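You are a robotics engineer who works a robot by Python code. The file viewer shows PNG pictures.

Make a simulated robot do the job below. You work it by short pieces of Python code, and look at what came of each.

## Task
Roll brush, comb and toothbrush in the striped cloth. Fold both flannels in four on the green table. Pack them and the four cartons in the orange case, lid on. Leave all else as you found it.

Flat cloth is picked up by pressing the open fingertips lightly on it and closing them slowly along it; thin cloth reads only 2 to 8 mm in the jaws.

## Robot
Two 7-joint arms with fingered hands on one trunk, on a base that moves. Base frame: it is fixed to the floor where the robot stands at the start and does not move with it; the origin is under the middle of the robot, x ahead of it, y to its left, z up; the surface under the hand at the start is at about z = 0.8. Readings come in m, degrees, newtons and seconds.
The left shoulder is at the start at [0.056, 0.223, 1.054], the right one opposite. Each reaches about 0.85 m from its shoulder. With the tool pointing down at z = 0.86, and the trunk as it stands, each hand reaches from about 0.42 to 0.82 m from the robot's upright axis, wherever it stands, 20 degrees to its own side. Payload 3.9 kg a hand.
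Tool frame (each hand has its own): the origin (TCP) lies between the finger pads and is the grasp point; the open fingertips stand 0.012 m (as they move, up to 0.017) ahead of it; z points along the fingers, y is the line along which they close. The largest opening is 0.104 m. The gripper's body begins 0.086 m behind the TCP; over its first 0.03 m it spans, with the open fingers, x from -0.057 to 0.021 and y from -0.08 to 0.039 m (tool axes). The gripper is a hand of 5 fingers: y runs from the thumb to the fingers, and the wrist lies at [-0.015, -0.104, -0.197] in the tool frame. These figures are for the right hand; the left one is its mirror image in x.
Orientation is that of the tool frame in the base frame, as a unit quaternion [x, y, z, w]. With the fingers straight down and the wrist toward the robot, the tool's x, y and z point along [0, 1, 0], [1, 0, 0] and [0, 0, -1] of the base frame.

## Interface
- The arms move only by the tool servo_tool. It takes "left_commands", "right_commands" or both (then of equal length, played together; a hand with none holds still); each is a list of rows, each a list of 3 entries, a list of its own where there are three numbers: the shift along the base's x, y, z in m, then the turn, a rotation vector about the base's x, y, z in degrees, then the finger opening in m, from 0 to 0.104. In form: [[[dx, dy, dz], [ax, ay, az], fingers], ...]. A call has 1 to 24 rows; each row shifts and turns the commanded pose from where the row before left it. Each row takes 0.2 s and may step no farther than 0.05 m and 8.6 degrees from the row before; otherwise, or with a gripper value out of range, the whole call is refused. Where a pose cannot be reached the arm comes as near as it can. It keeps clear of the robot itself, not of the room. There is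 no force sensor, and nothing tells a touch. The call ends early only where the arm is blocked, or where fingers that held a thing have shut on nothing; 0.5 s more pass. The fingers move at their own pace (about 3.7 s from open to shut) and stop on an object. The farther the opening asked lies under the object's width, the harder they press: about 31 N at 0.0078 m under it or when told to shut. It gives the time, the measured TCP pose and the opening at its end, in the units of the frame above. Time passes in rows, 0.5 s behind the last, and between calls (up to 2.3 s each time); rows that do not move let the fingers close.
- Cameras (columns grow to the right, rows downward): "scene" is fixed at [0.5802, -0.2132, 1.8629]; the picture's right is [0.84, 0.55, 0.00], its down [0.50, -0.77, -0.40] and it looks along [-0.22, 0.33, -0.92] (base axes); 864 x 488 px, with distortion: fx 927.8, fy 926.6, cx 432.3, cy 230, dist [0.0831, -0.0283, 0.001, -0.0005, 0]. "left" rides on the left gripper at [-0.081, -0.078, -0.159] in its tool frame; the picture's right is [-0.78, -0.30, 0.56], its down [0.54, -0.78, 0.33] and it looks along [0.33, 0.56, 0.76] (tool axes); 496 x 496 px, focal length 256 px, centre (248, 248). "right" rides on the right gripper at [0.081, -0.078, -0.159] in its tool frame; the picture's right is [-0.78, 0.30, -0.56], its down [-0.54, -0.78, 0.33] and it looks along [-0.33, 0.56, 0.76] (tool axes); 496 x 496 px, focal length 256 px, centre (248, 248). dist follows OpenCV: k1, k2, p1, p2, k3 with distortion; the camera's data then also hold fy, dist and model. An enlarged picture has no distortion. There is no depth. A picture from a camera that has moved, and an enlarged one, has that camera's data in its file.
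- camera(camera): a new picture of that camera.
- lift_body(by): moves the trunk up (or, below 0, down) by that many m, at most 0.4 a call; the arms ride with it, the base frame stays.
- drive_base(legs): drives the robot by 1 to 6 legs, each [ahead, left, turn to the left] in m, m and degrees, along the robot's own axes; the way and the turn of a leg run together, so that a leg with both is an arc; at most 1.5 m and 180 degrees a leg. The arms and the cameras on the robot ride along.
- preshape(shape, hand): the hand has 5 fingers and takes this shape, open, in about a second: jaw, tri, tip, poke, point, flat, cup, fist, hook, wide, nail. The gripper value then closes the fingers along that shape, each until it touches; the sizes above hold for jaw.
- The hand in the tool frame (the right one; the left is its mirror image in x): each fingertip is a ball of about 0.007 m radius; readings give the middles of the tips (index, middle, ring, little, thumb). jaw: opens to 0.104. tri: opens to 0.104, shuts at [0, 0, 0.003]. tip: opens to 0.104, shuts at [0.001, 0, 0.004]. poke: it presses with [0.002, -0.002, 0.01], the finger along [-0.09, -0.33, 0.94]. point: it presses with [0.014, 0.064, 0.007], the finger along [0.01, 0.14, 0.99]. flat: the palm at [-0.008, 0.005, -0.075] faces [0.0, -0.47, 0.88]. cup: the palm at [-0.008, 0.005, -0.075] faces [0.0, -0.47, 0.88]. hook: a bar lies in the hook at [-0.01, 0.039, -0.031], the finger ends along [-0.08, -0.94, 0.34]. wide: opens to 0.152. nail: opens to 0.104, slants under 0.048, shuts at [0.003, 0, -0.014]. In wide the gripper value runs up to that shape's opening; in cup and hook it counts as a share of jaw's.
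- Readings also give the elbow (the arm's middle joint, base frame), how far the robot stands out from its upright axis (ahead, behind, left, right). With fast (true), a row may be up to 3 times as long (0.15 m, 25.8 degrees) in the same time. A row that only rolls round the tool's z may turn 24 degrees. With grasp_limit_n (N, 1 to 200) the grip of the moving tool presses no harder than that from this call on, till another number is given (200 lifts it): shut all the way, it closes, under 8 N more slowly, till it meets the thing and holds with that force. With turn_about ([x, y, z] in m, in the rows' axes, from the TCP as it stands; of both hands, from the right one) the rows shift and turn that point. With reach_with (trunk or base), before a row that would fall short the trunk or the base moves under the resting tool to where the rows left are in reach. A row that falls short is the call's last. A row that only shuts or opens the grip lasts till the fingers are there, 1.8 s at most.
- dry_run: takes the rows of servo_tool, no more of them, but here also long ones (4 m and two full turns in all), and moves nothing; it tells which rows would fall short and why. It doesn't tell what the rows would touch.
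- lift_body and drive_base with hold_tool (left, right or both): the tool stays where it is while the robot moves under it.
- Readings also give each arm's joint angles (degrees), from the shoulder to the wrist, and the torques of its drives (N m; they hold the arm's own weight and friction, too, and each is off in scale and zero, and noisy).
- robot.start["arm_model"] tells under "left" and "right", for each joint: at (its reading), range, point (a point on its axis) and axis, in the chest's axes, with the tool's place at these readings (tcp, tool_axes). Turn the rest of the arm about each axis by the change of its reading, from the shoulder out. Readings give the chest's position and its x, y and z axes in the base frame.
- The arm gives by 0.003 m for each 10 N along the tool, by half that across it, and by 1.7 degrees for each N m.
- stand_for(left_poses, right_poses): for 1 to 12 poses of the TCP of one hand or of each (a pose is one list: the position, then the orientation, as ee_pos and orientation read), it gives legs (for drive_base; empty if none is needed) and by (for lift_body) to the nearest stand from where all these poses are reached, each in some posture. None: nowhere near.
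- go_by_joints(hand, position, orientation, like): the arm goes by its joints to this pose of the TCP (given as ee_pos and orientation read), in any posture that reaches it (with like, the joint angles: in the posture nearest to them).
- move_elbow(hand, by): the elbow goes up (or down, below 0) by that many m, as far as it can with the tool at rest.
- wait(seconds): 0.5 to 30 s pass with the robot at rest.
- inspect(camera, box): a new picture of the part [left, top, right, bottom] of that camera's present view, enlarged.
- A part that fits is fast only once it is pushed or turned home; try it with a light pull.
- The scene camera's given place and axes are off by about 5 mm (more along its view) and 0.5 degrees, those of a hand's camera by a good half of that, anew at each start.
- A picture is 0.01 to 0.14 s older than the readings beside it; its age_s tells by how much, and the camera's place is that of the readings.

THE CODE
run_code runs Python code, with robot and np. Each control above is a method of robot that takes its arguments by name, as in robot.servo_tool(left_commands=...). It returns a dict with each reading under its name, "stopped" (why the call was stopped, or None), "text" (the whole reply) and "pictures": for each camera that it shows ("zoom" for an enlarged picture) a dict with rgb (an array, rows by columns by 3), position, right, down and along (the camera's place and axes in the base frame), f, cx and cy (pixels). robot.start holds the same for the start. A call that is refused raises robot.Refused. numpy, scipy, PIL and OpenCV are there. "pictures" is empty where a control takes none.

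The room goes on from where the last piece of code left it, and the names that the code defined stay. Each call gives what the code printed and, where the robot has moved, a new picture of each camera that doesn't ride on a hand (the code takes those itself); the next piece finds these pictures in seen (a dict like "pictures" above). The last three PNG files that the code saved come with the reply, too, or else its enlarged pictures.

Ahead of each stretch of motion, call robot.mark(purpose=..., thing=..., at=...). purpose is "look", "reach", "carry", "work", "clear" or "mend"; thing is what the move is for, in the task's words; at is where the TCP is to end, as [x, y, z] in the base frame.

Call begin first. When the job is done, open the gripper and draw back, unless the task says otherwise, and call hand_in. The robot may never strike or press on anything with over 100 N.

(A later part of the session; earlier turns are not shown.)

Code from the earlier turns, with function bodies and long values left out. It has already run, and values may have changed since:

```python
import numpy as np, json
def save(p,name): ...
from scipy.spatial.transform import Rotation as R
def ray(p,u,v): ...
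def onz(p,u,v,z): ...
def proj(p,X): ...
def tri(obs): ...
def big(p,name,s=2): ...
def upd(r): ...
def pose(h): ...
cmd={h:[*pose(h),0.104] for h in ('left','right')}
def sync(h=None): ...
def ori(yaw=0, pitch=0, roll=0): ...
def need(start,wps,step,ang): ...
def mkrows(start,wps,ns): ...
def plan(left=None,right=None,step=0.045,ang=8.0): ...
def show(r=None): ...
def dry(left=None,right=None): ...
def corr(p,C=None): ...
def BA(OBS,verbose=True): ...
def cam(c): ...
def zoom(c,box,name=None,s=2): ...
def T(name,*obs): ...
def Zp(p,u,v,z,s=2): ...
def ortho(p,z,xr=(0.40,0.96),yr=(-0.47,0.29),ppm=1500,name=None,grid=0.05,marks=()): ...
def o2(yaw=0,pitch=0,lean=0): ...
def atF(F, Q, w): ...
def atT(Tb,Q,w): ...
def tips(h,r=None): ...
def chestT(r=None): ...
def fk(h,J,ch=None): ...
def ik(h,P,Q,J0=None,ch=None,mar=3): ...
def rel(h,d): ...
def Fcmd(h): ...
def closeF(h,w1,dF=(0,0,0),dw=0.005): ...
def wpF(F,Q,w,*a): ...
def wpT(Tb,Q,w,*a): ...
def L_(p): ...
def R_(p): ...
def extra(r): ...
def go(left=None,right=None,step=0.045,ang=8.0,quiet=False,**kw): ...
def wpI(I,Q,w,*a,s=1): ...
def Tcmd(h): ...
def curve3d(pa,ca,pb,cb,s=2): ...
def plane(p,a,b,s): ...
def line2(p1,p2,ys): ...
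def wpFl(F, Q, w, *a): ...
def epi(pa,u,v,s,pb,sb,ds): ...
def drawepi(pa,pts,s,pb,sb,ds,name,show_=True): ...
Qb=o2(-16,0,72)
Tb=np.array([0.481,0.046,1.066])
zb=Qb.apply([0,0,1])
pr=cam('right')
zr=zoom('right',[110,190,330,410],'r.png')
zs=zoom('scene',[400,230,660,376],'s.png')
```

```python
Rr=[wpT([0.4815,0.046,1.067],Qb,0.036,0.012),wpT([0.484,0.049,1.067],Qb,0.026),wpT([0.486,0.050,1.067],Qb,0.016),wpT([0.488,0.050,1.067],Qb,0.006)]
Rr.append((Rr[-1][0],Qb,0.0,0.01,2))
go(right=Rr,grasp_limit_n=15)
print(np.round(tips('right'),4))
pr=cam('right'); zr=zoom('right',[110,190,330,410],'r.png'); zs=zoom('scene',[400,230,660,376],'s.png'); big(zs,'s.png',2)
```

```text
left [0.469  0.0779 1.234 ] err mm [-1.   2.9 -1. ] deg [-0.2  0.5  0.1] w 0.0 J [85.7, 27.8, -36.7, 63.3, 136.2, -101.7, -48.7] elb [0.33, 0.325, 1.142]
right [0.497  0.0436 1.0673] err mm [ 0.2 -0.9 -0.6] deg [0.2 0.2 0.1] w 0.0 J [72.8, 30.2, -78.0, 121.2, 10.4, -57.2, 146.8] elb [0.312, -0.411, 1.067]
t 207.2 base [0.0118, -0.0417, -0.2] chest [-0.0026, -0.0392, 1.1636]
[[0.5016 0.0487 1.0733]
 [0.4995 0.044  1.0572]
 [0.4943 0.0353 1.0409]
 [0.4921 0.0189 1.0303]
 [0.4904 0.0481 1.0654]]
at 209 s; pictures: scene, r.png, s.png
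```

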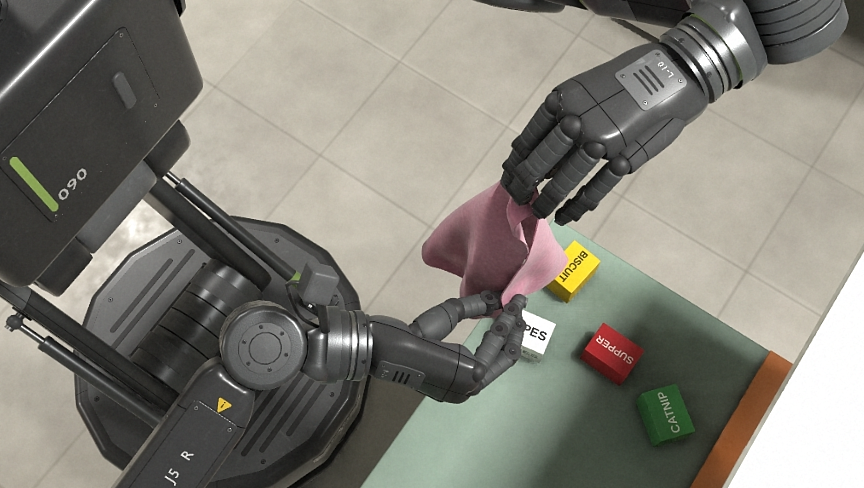

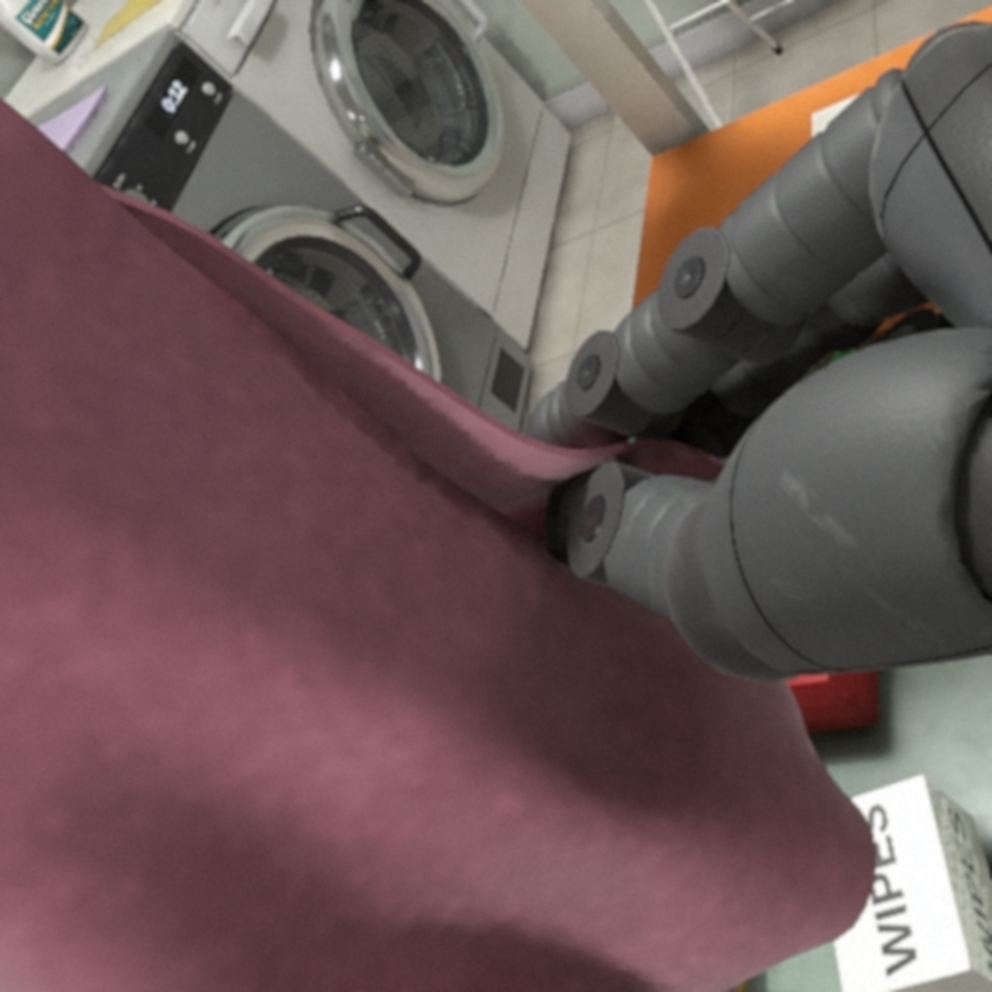

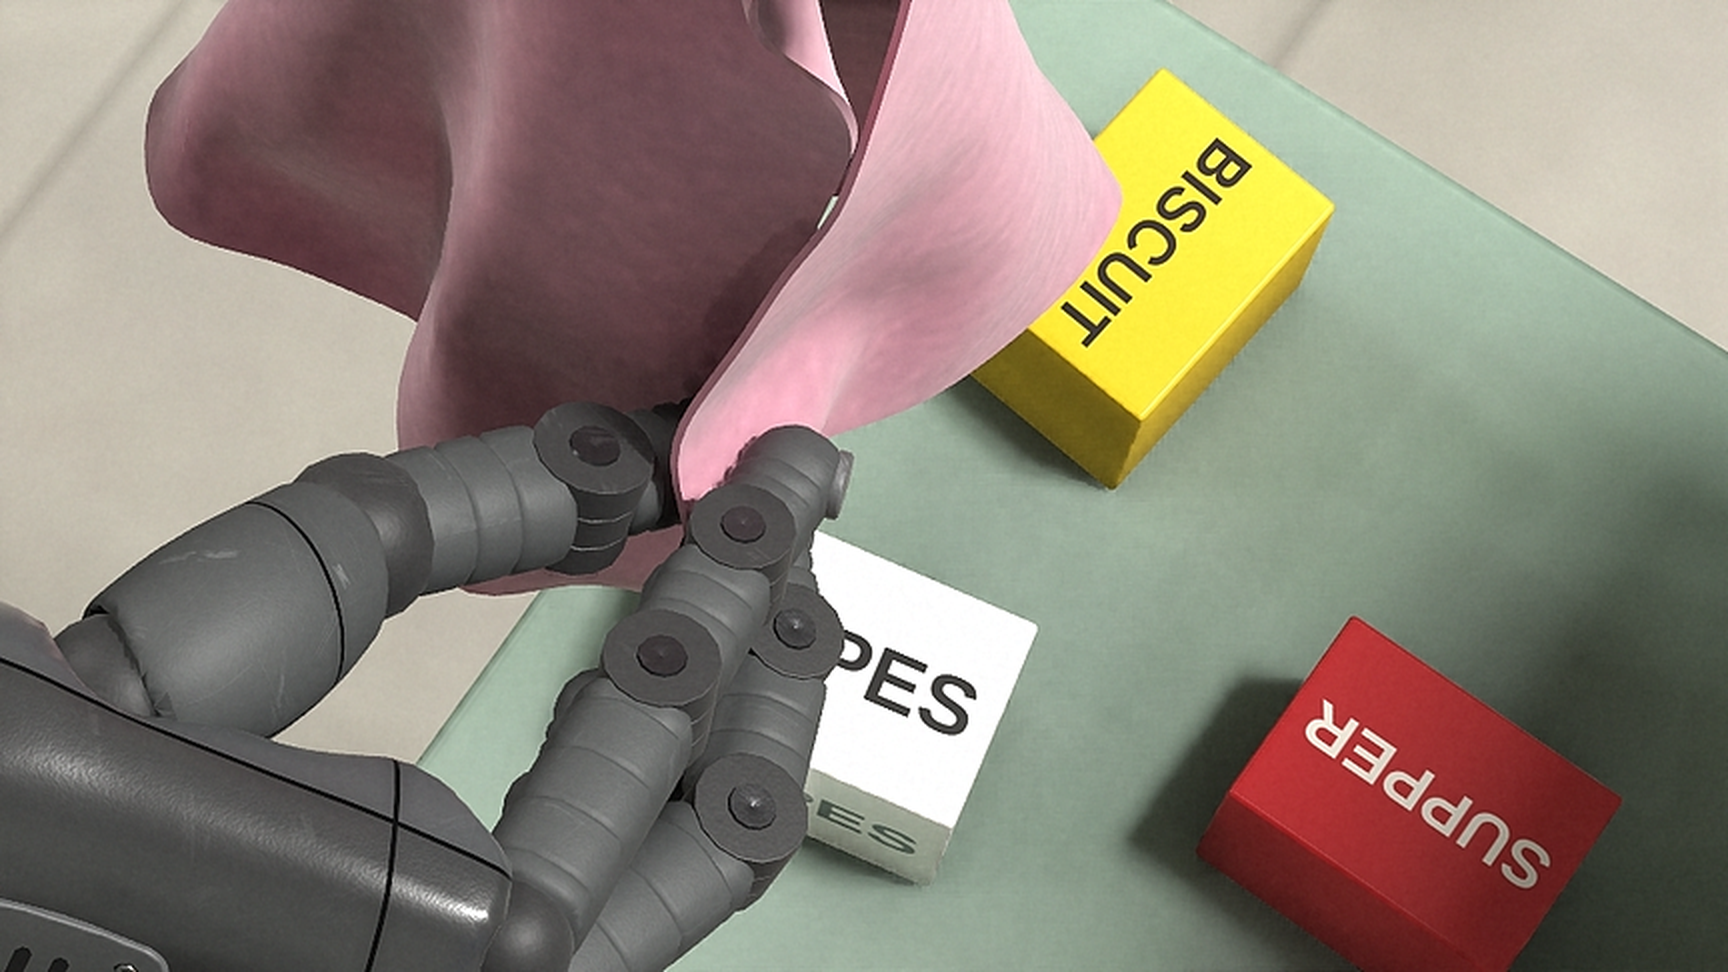

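```python
robot.mark(purpose='carry',thing='pink flannel',at=[0.55,-0.105,1.15])
L=[(np.array([0.51,0.075,1.20]),o2(-62,46,-6),0),(np.array([0.55,0.055,1.16]),o2(-12,55,-8),0)]
Rr=[(np.array([0.525,-0.04,1.095]),o2(0,28,45),0),(np.array([0.55,-0.105,1.15]),o2(12,55,8),0)]
dry(left=L,right=Rr)
go(left=L,right=Rr,ang=7)
pl=cam('left'); pr=cam('right')
big(pr,'r.png'); zs=zoom('scene',[340,230,760,488],'s.png'); big(pl,'l.png')
```

```text
every row is in reach
left fingertips at the last pose, as now bent (base frame): [[0.552, 0.051, 1.161], [0.557, 0.066, 1.158], [0.558, 0.083, 1.157], [0.554, 0.1, 1.164], [0.548, 0.059, 1.156]]
right fingertips at the last pose, as now bent (base frame): [[0.552, -0.097, 1.149], [0.558, -0.114, 1.148], [0.559, -0.133, 1.147], [0.555, -0.151, 1.155], [0.549, -0.107, 1.141]]
left [0.549  0.0564 1.1592] err mm [-1.   1.4 -0.8] deg [-0.4 -0.4  0.1] w 0.0 J [54.3, 37.8, -39.4, 128.5, 8.5, -60.8, 54.3] elb [0.254, 0.374, 1.008]
right [ 0.5506 -0.1066  1.1498] err mm [ 0.6 -1.6 -0.2] deg [-0.2  0.1 -0. ] w 0.0 J [100.2, 46.5, -95.2, 127.0, 0.3, -61.9, 98.8] elb [0.273, -0.487, 1.191]
t 212.1 base [0.0118, -0.0417, -0.2] chest [-0.0033, -0.04, 1.163]
at 214 s; pictures: scene, r.png, s.png, l.png
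```

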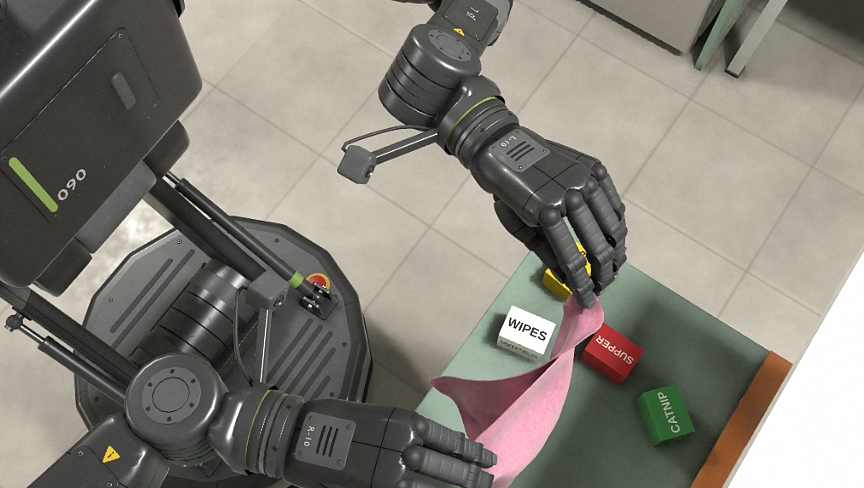

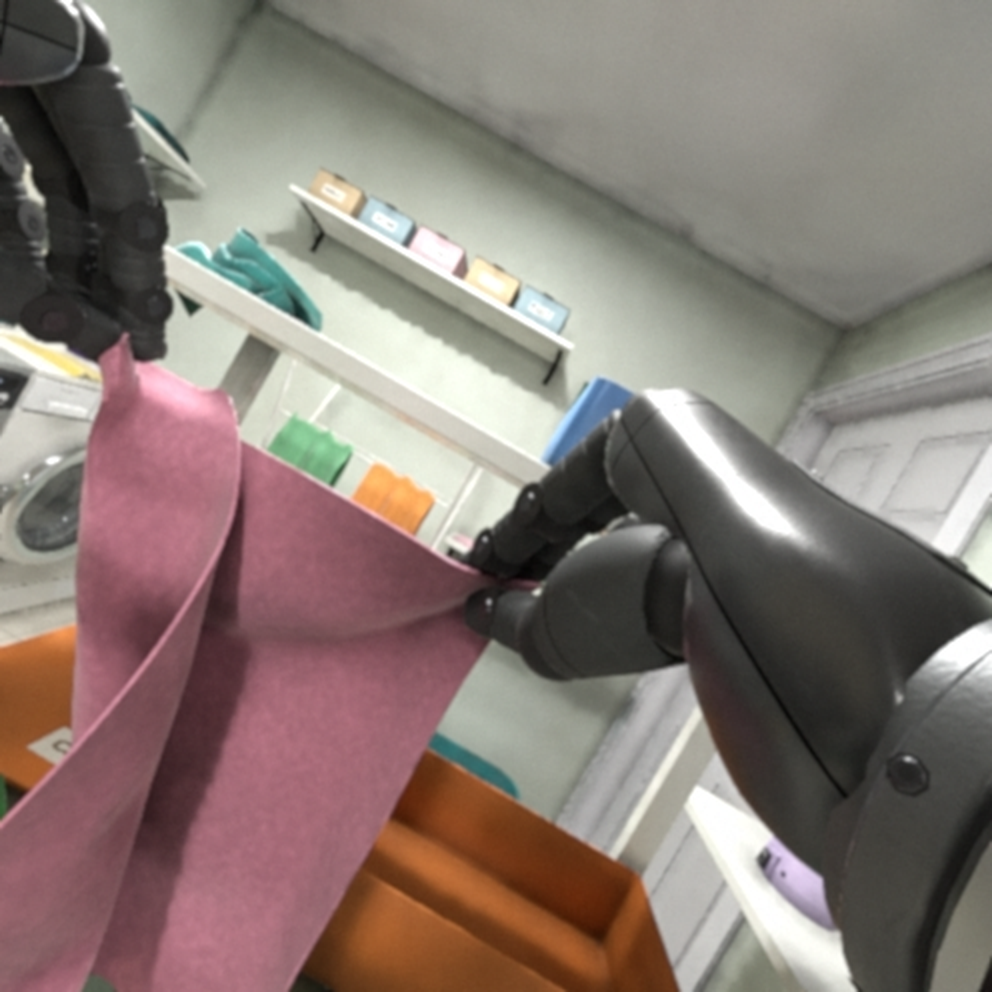

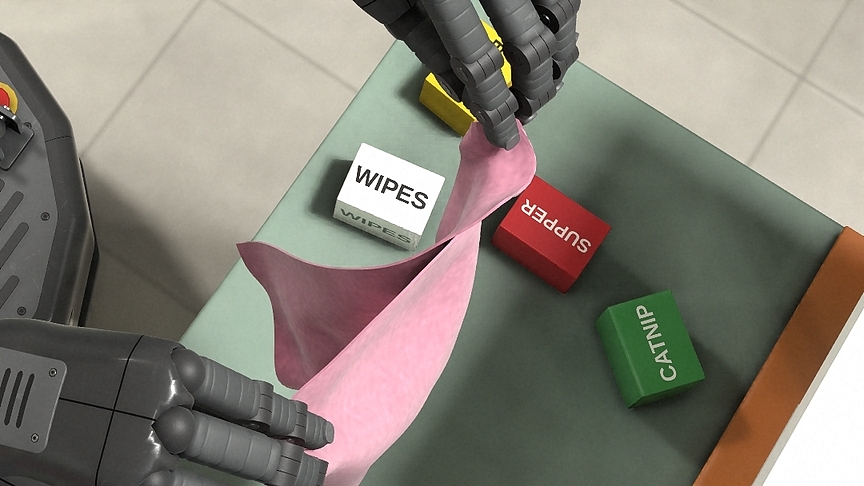

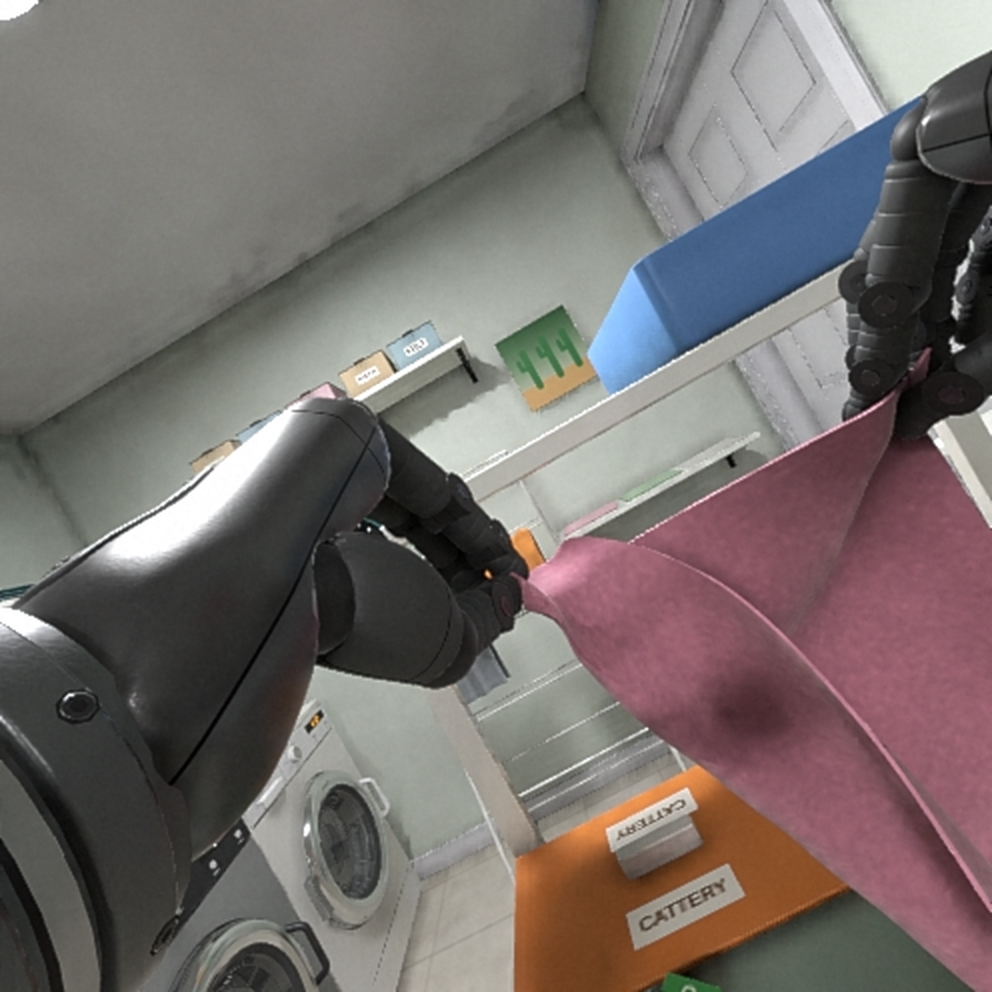

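```python
def ov(yaw,down,roll): return R.from_euler('z',yaw,degrees=True)*R.from_euler('y',down,degrees=True)*R.from_euler('x',roll,degrees=True)*o2(0,90,0)
def camp(h,P,Q): return np.array(P)+Q.apply([0.081 if h=='right' else -0.081,-0.078,-0.159])
def wrist(h,P,Q): return np.array(P)+Q.apply([-0.015 if h=='right' else 0.015,-0.104,-0.197])
def clear(L,Rr,n=12):
    from scipy.spatial.transform import Slerp
    def seq(h,W):
        out=[];P0,Q0=cmd[h][0],cmd[h][1]
        for w in W:
            P1=P0 if w[0] is None else np.array(w[0]);Q1=w[1] or Q0 if False else (w[1] if w[1] is not None else Q0)
            s=Slerp([0,1],R.concatenate([Q0,Q1]))
            for f in np.linspace(0,1,n)[1:]: out.append((P0+(P1-P0)*f,s(f)))
            P0,Q0=P1,Q1
        return out
    def sph(h,P,Q):
        s=1 if h=='right' else -1
        pts=[([0.081,-0.078,-0.159],0.024,'cam'),([0.04,-0.08,-0.17],0.012,'arm'),([-0.015,-0.104,-0.197],0.05,'wrist'),([-0.015,-0.06,-0.145],0.04,'cuff'),([-0.017,-0.01,-0.095],0.04,'palm'),([0.0,-0.045,-0.075],0.022,'thenar'),([0.005,0.025,-0.05],0.014,'idx'),([-0.04,0.025,-0.05],0.016,'lit'),([0,0,0],0.012,'tip')]
        return [(P+Q.apply([s*p[0],p[1],p[2]]),r,nm) for p,r,nm in pts]
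    A=seq('left',L) if L else None; B=seq('right',Rr) if Rr else None
    if A is None: A=[(cmd['left'][0],cmd['left'][1])]*len(B)
    if B is None: B=[(cmd['right'][0],cmd['right'][1])]*len(A)
    best=(9,);dmax=0
    for i,(a,b) in enumerate(zip(A,B)):
        dmax=max(dmax,np.linalg.norm(a[0]-b[0]))
        for p,r,n1 in sph('left',*a):
            for q,r2,n2 in sph('right',*b):
                d=np.linalg.norm(p-q)-r-r2
                if d<best[0]: best=(round(d,3),n1,n2,round((i+1)/(n-1),2))
    print('least gap',best,'largest TCP distance %.3f'%dmax)
L=[(np.array([0.535,0.075,1.10]),ov(-16,20,-35),0),(np.array([0.535,0.055,1.075]),ov(-20,-5,-75),0)]
Rr=[(np.array([0.575,-0.035,1.20]),ov(4,30,-45),0),(np.array([0.595,0.025,1.225]),ov(-5,20,-88),0)]
clear(L,Rr); dry(left=L,right=Rr)
for h,W in (('left',L),('right',Rr)):
    J=None
    for w in W:
        J,e,a,pts=ik(h,w[0],w[1],J); print(h,np.round(J),round(e*1000,1),round(a,1),'elb',np.round(pts[3],2),'wr',np.round(pts[5],2),'cam',np.round(camp(h,w[0],w[1]),3))
```

```text
least gap (np.float64(0.029), 'cam', 'cam', 0.91) largest TCP distance 0.164
every row is in reach
left fingertips at the last pose, as now bent (base frame): [[0.539, 0.059, 1.08], [0.538, 0.059, 1.065], [0.539, 0.063, 1.047], [0.53, 0.071, 1.033], [0.533, 0.054, 1.072]]
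right fingertips at the last pose, as now bent (base frame): [[0.596, 0.026, 1.216], [0.602, 0.025, 1.233], [0.605, 0.022, 1.251], [0.598, 0.024, 1.269], [0.598, 0.015, 1.225]]
left [ 30.  22. -38. 130. -38. -65.  84.] 0.0 0.0 elb [0.19 0.3  0.9 ] wr [0.31 0.09 1.08] cam [0.355 0.011 1.138]
left [ 20.   9. -39. 119. -65. -63. 137.] 0.0 0.0 elb [0.15 0.22 0.86] wr [0.32 0.03 1.02] cam [0.348 0.02  1.119]
right [ 122.   31. -109.  114.   14.  -48.   66.] 0.0 0.0 elb [ 0.29 -0.42  1.3 ] wr [ 0.38 -0.13  1.24] cam [ 0.381 -0.046  1.182]
right [ 147.    7. -132.   98.   34.  -24.   44.] 0.0 0.0 elb [ 0.24 -0.29  1.42] wr [ 0.41 -0.06  1.3 ] cam [ 0.411 -0.034  1.201]
at 216 s; pictures: scene
```

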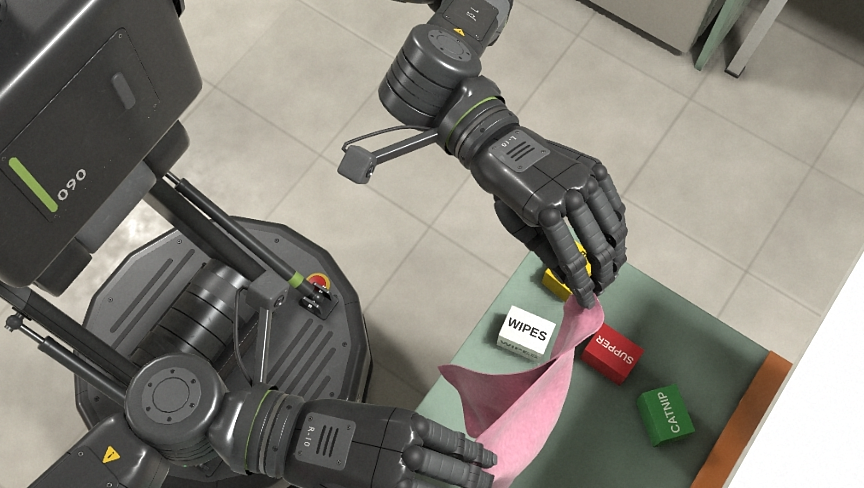

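```python
robot.mark(purpose='mend',thing='pink flannel',at=[0.48,0.07,1.04])
go(left=L,right=Rr,ang=7.5,quiet=True)
Ql=cmd['left'][1]
go(left=[(np.array([0.532,0.056,1.073]),Ql,0.03),(np.array([0.475,0.07,1.045]),ov(-20,0,-78),0.05,0.02)])
robot.wait(seconds=1.5)
pl=cam('left'); pr=cam('right')
big(pr,'r.png'); zs=zoom('scene',[400,260,804,488],'s.png'); big(pl,'l.png')
```

```text
left [0.4744 0.0713 1.0434] err mm [-0.6  1.3 -1.6] deg [-0.2 -0.2  0.5] w 0.0488 J [13.0, 15.2, -44.5, 130.1, -64.6, -72.4, 136.3] elb [0.107, 0.256, 0.85]
right [0.5953 0.0241 1.2248] err mm [ 0.3 -0.9 -0.2] deg [ 0.   0.1 -0.2] w 0.0 J [141.0, 11.8, -124.2, 98.3, 40.1, -28.4, 30.1] elb [0.259, -0.314, 1.396]
t 221.5 base [0.0118, -0.0417, -0.2] chest [-0.004, -0.0395, 1.1632]
at 225 s; pictures: scene, r.png, s.png, l.png
```

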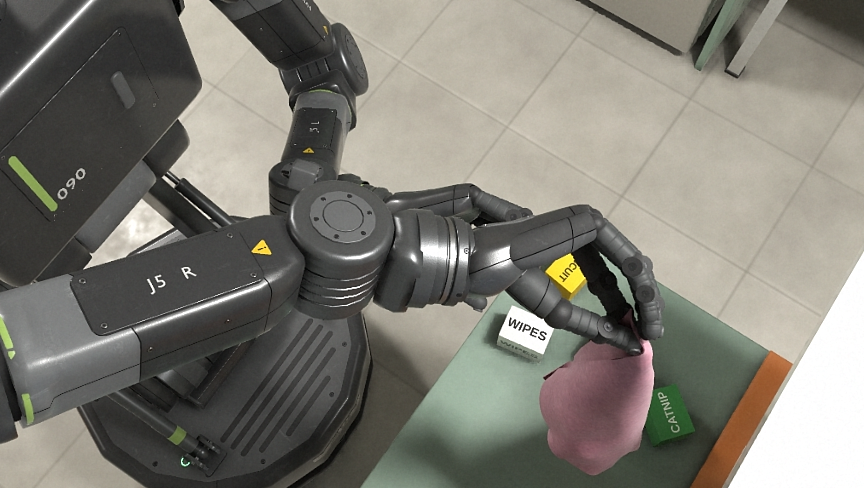

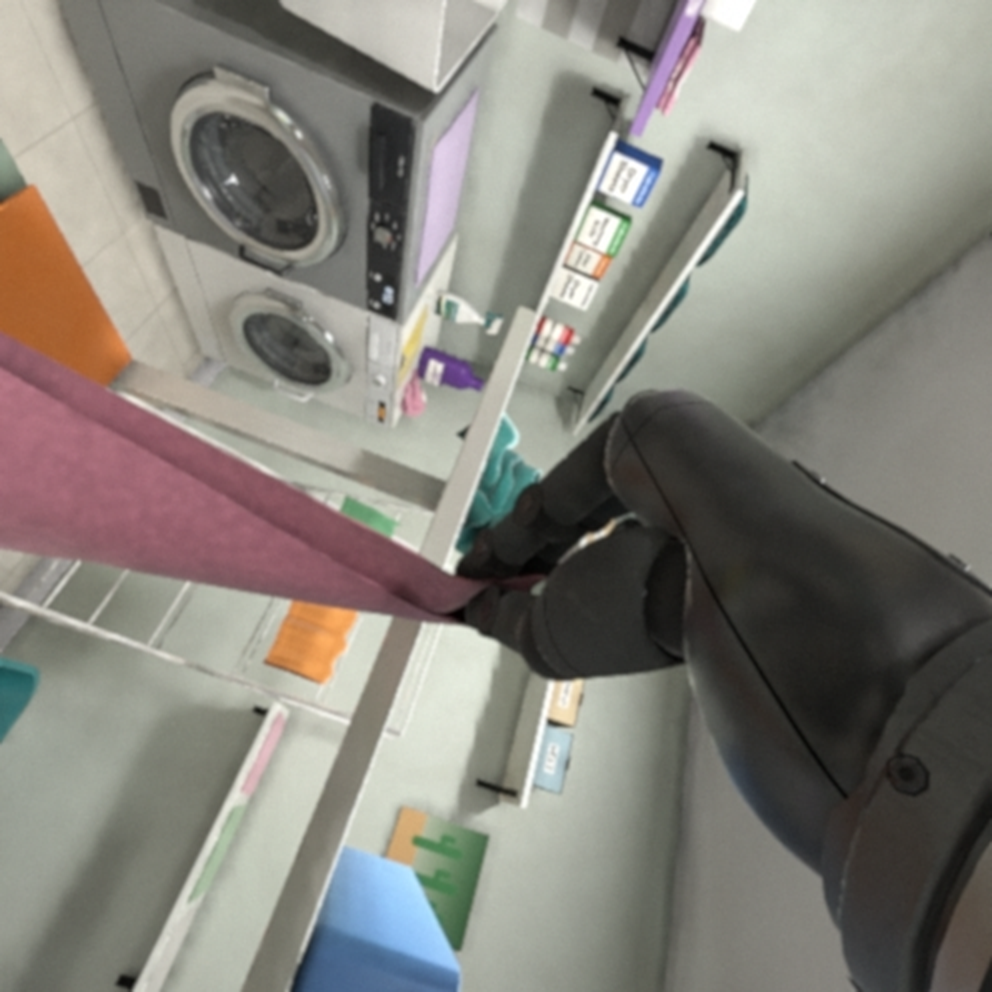

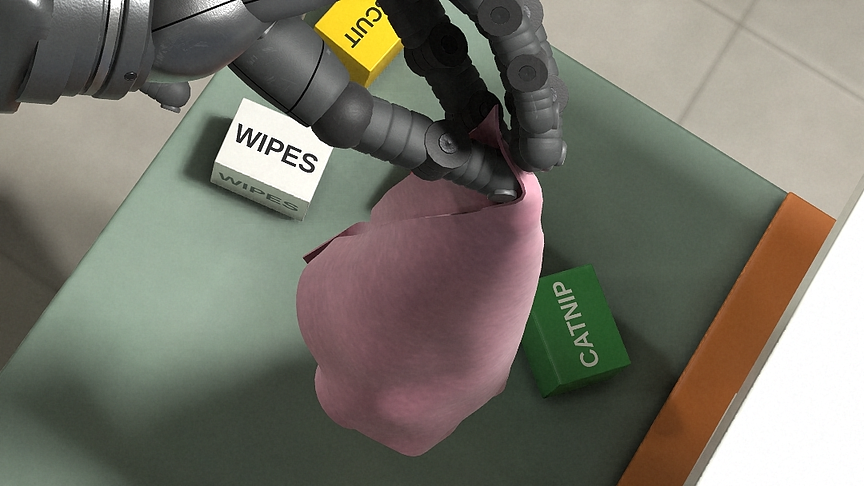

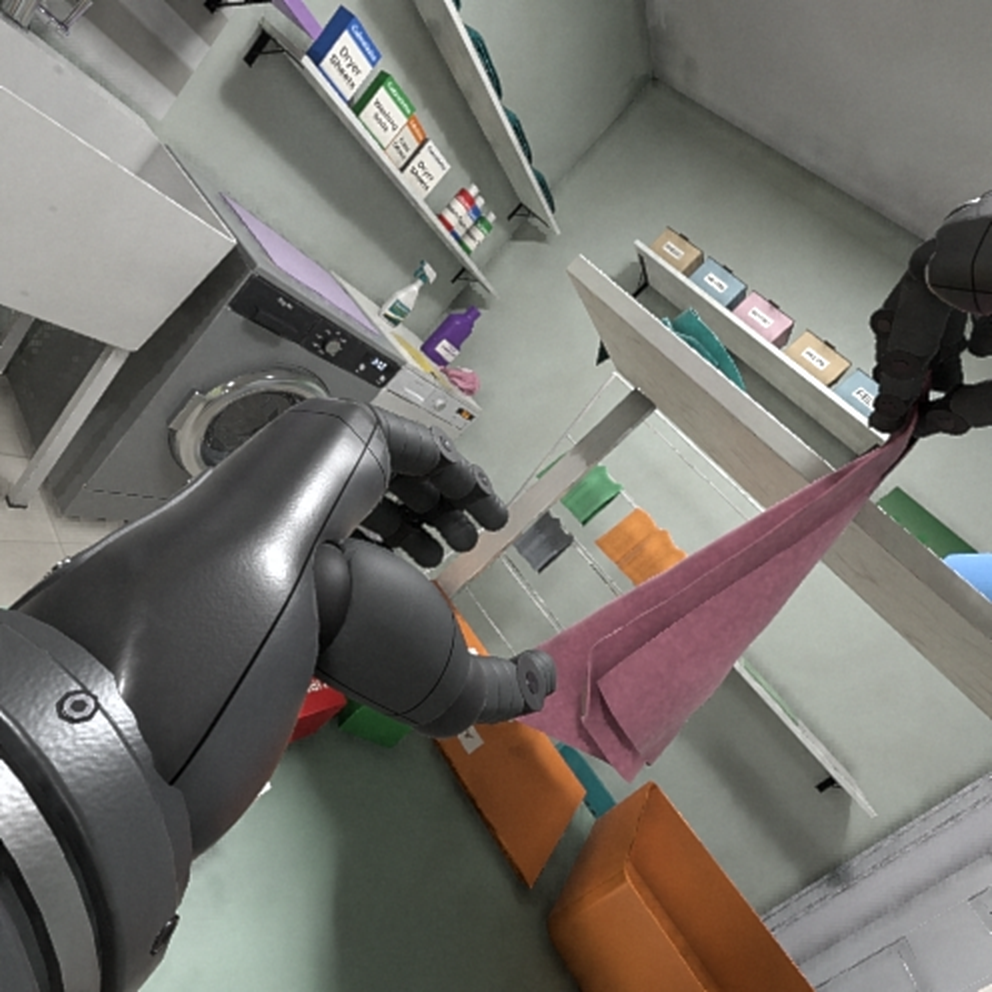

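```python
zl=zoom('left',[245,270,385,410],'l.png'); zs=zoom('scene',[500,330,700,443],'s.png'); big(zs,'s.png',2); zl2=zoom('left',[340,170,496,326],'l2.png')
```

```text
at 226 s; pictures: l.png, s.png, l2.png
```

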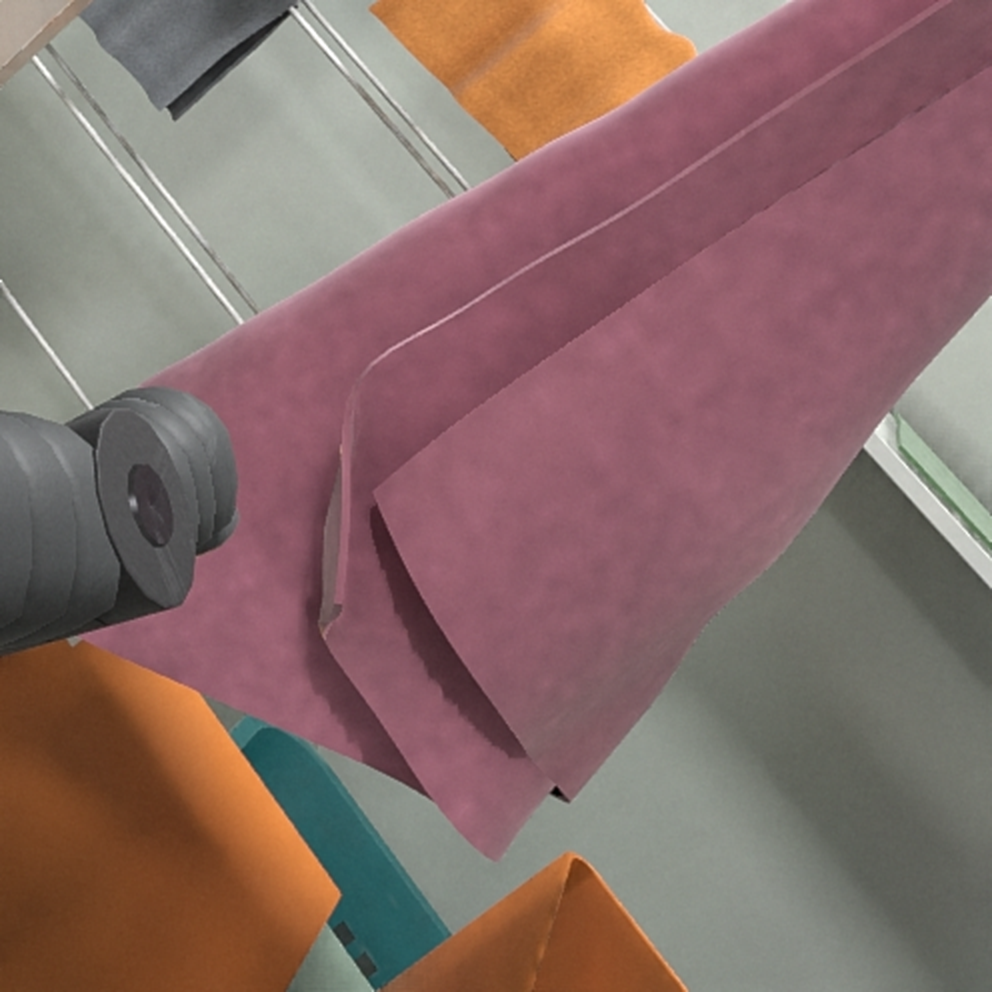

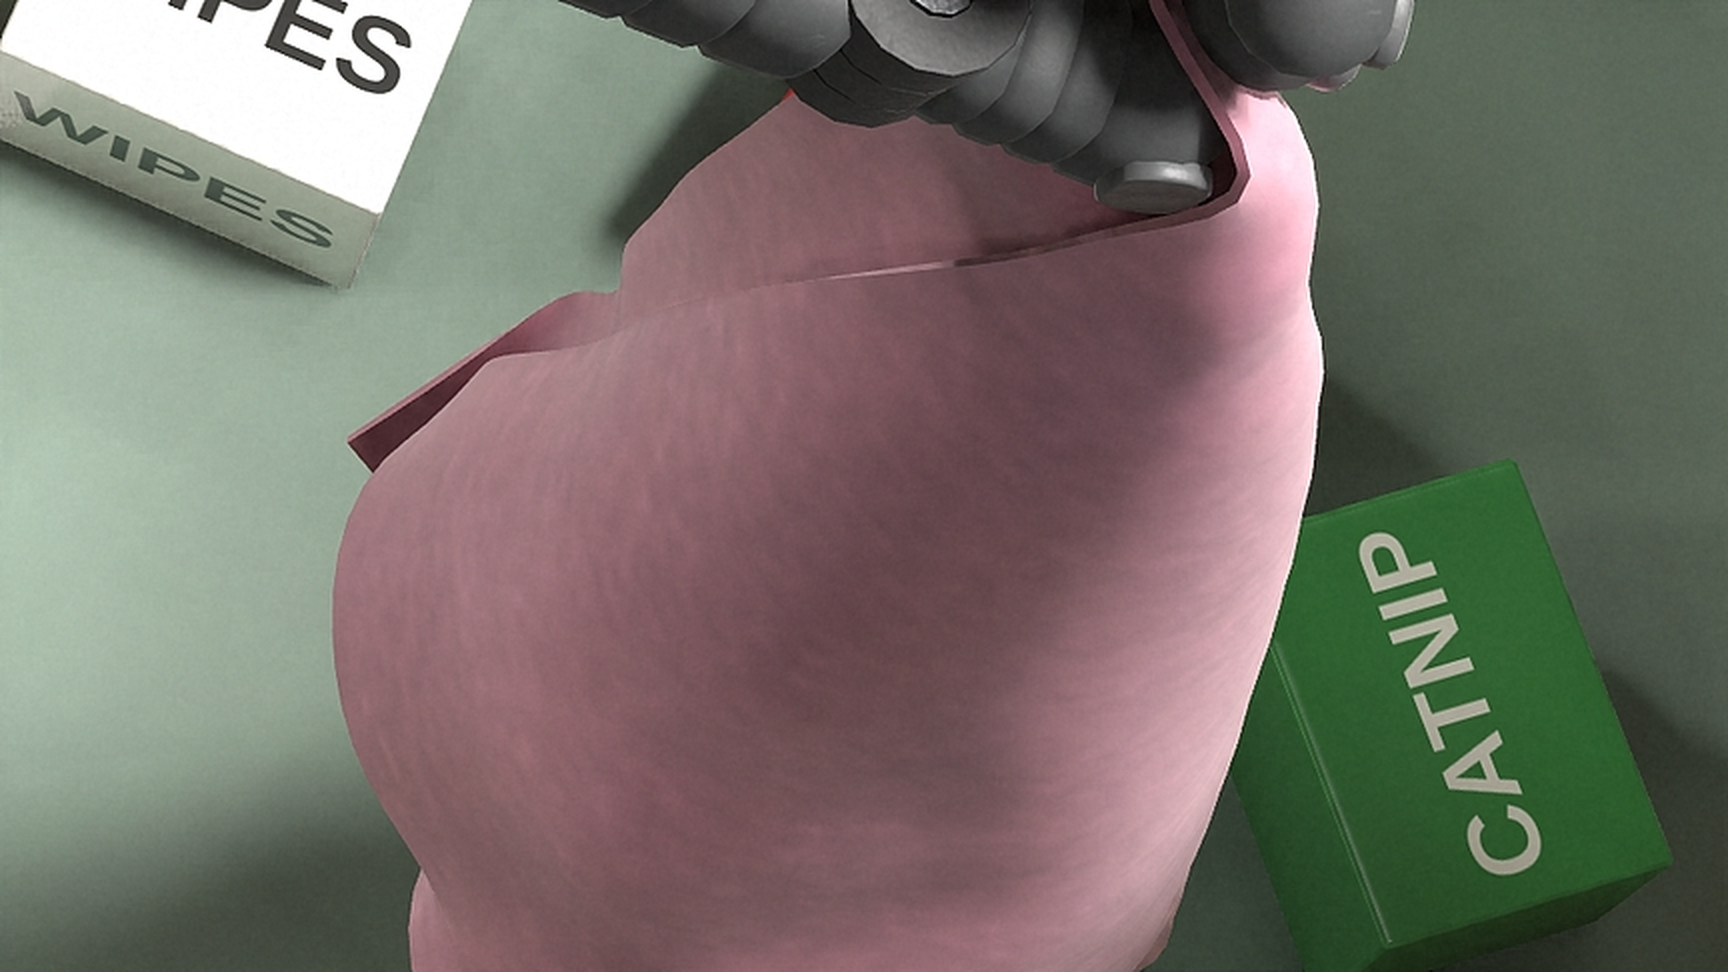

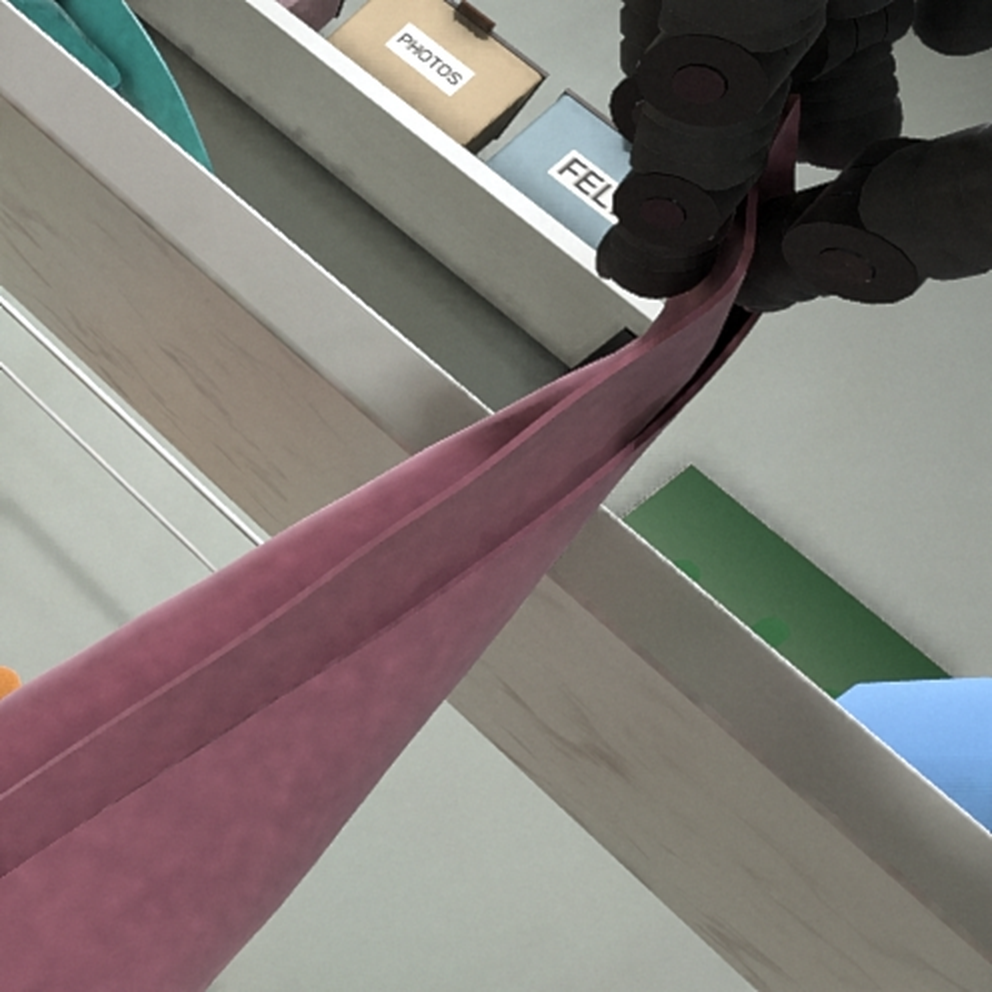

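```python
A=T('A',(zl,339,606,2),(zs,350,440,2))
C=T('C',(zl,373,492,2),(zs,492,360,2))
print('AB edge'); E1=curve3d(zs,[(420,395),(490,346),(545,308),(580,293),(615,294)],zl,[(339,606),(345,520),(347,450),(352,400),(372,365),(420,332),(500,287),(620,215),(760,118),(940,0)])
print('C bottom edge'); E2=curve3d(zs,[(440,412),(375,475),(340,550),(335,660),(360,770),(420,872)],zl,[(373,492),(410,575),(460,665),(520,748),(570,802)])
for uv in [(325,635),(400,755),(497,860),(200,690),(80,640),(430,795)]:
    print(uv,[np.round(P,3).tolist() for P,_ in epi(zl,*uv,2,zs,2,[0.27,0.29,0.31,0.33,0.35])])
print(zl['position'], np.linalg.norm(A-pose('right')[0]), np.linalg.norm(C-pose('right')[0]))
```

```text
A [0.5517 0.0137 1.0122] [[-0.5, -1.3], [-0.7, 1.1]]
C [0.5601 0.024  1.0246] [[-3.6, -8.6], [-7.1, 9.0]]
AB edge
(np.float64(420.0), np.float64(395.0)) [0.5557 0.0207 1.0187] 0.45
(np.float64(490.0), np.float64(346.0)) [0.5595 0.0278 1.0245] 0.42
(np.float64(545.0), np.float64(308.0)) [0.5624 0.0331 1.0296] 0.3
(np.float64(580.0), np.float64(293.0)) [0.5648 0.0348 1.0357] 0.36
(np.float64(615.0), np.float64(294.0)) [0.5682 0.0334 1.0468] 0.32
C bottom edge
(np.float64(440.0), np.float64(412.0)) [0.5586 0.0189 1.0235] 0.37
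(np.float64(375.0), np.float64(475.0)) [0.5562 0.0099 1.0215] 0.59
(np.float64(340.0), np.float64(550.0)) [0.5572 0.0013 1.0196] 0.42
(np.float64(335.0), np.float64(660.0)) [ 0.5627 -0.0084  1.0168] 0.42
(np.float64(360.0), np.float64(770.0)) [ 0.5708 -0.0162  1.0138] 0.81
(np.float64(420.0), np.float64(872.0)) [ 0.5816 -0.0213  1.0103] 0.46
(325, 635) [[0.542, 0.013, 1.011], [0.561, 0.011, 1.004], [0.58, 0.009, 0.997], [0.598, 0.007, 0.99], [0.617, 0.005, 0.983]]
(400, 755) [[0.54, -0.004, 1.01], [0.558, -0.007, 1.003], [0.577, -0.01, 0.996], [0.595, -0.013, 0.989], [0.614, -0.016, 0.982]]
(497, 860) [[0.538, -0.02, 1.013], [0.556, -0.024, 1.006], [0.574, -0.028, 0.999], [0.593, -0.033, 0.992], [0.611, -0.037, 0.985]]
(200, 690) [[0.536, 0.018, 0.995], [0.554, 0.016, 0.987], [0.572, 0.015, 0.978], [0.59, 0.013, 0.97], [0.609, 0.012, 0.962]]
(80, 640) [[0.533, 0.032, 0.987], [0.551, 0.032, 0.978], [0.569, 0.032, 0.969], [0.586, 0.031, 0.96], [0.604, 0.031, 0.951]]
(430, 795) [[0.539, -0.01, 1.011], [0.557, -0.013, 1.004], [0.576, -0.017, 0.997], [0.594, -0.02, 0.989], [0.612, -0.024, 0.982]]
[0.2926 0.0361 1.1065] 0.21723752221629014 0.2032835763550008
at 226 s; pictures: none, as the robot has not moved
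```

```python
robot.mark(purpose='carry',thing='pink flannel',at=[0.59,0.015,1.225])
go(right=[(np.array([0.59,0.015,1.225]),ov(-5,32,-62),0)],ang=5)
robot.wait(seconds=1.5)
zl=zoom('left',[235,270,405,440],'l.png'); zs=zoom('scene',[480,320,720,455],'s.png'); big(zs,'s.png',2); zl2=zoom('left',[340,170,496,326],'l2.png')
```

```text
left [0.4741 0.0712 1.0437] err mm [-0.9  1.2 -1.3] deg [-0.2 -0.2  0.5] w 0.0488 J [13.0, 15.2, -44.5, 130.2, -64.6, -72.4, 136.3] elb [0.106, 0.255, 0.85]
right [0.5911 0.0136 1.2243] err mm [ 1.1 -1.4 -0.7] deg [0.2 0.2 0.1] w 0.0 J [133.5, 17.3, -114.1, 101.0, 37.0, -41.6, 50.4] elb [0.282, -0.343, 1.363]
t 227.7 base [0.0118, -0.0417, -0.2] chest [-0.0039, -0.0395, 1.1631]
at 232 s; pictures: scene, l.png, s.png, l2.png
```

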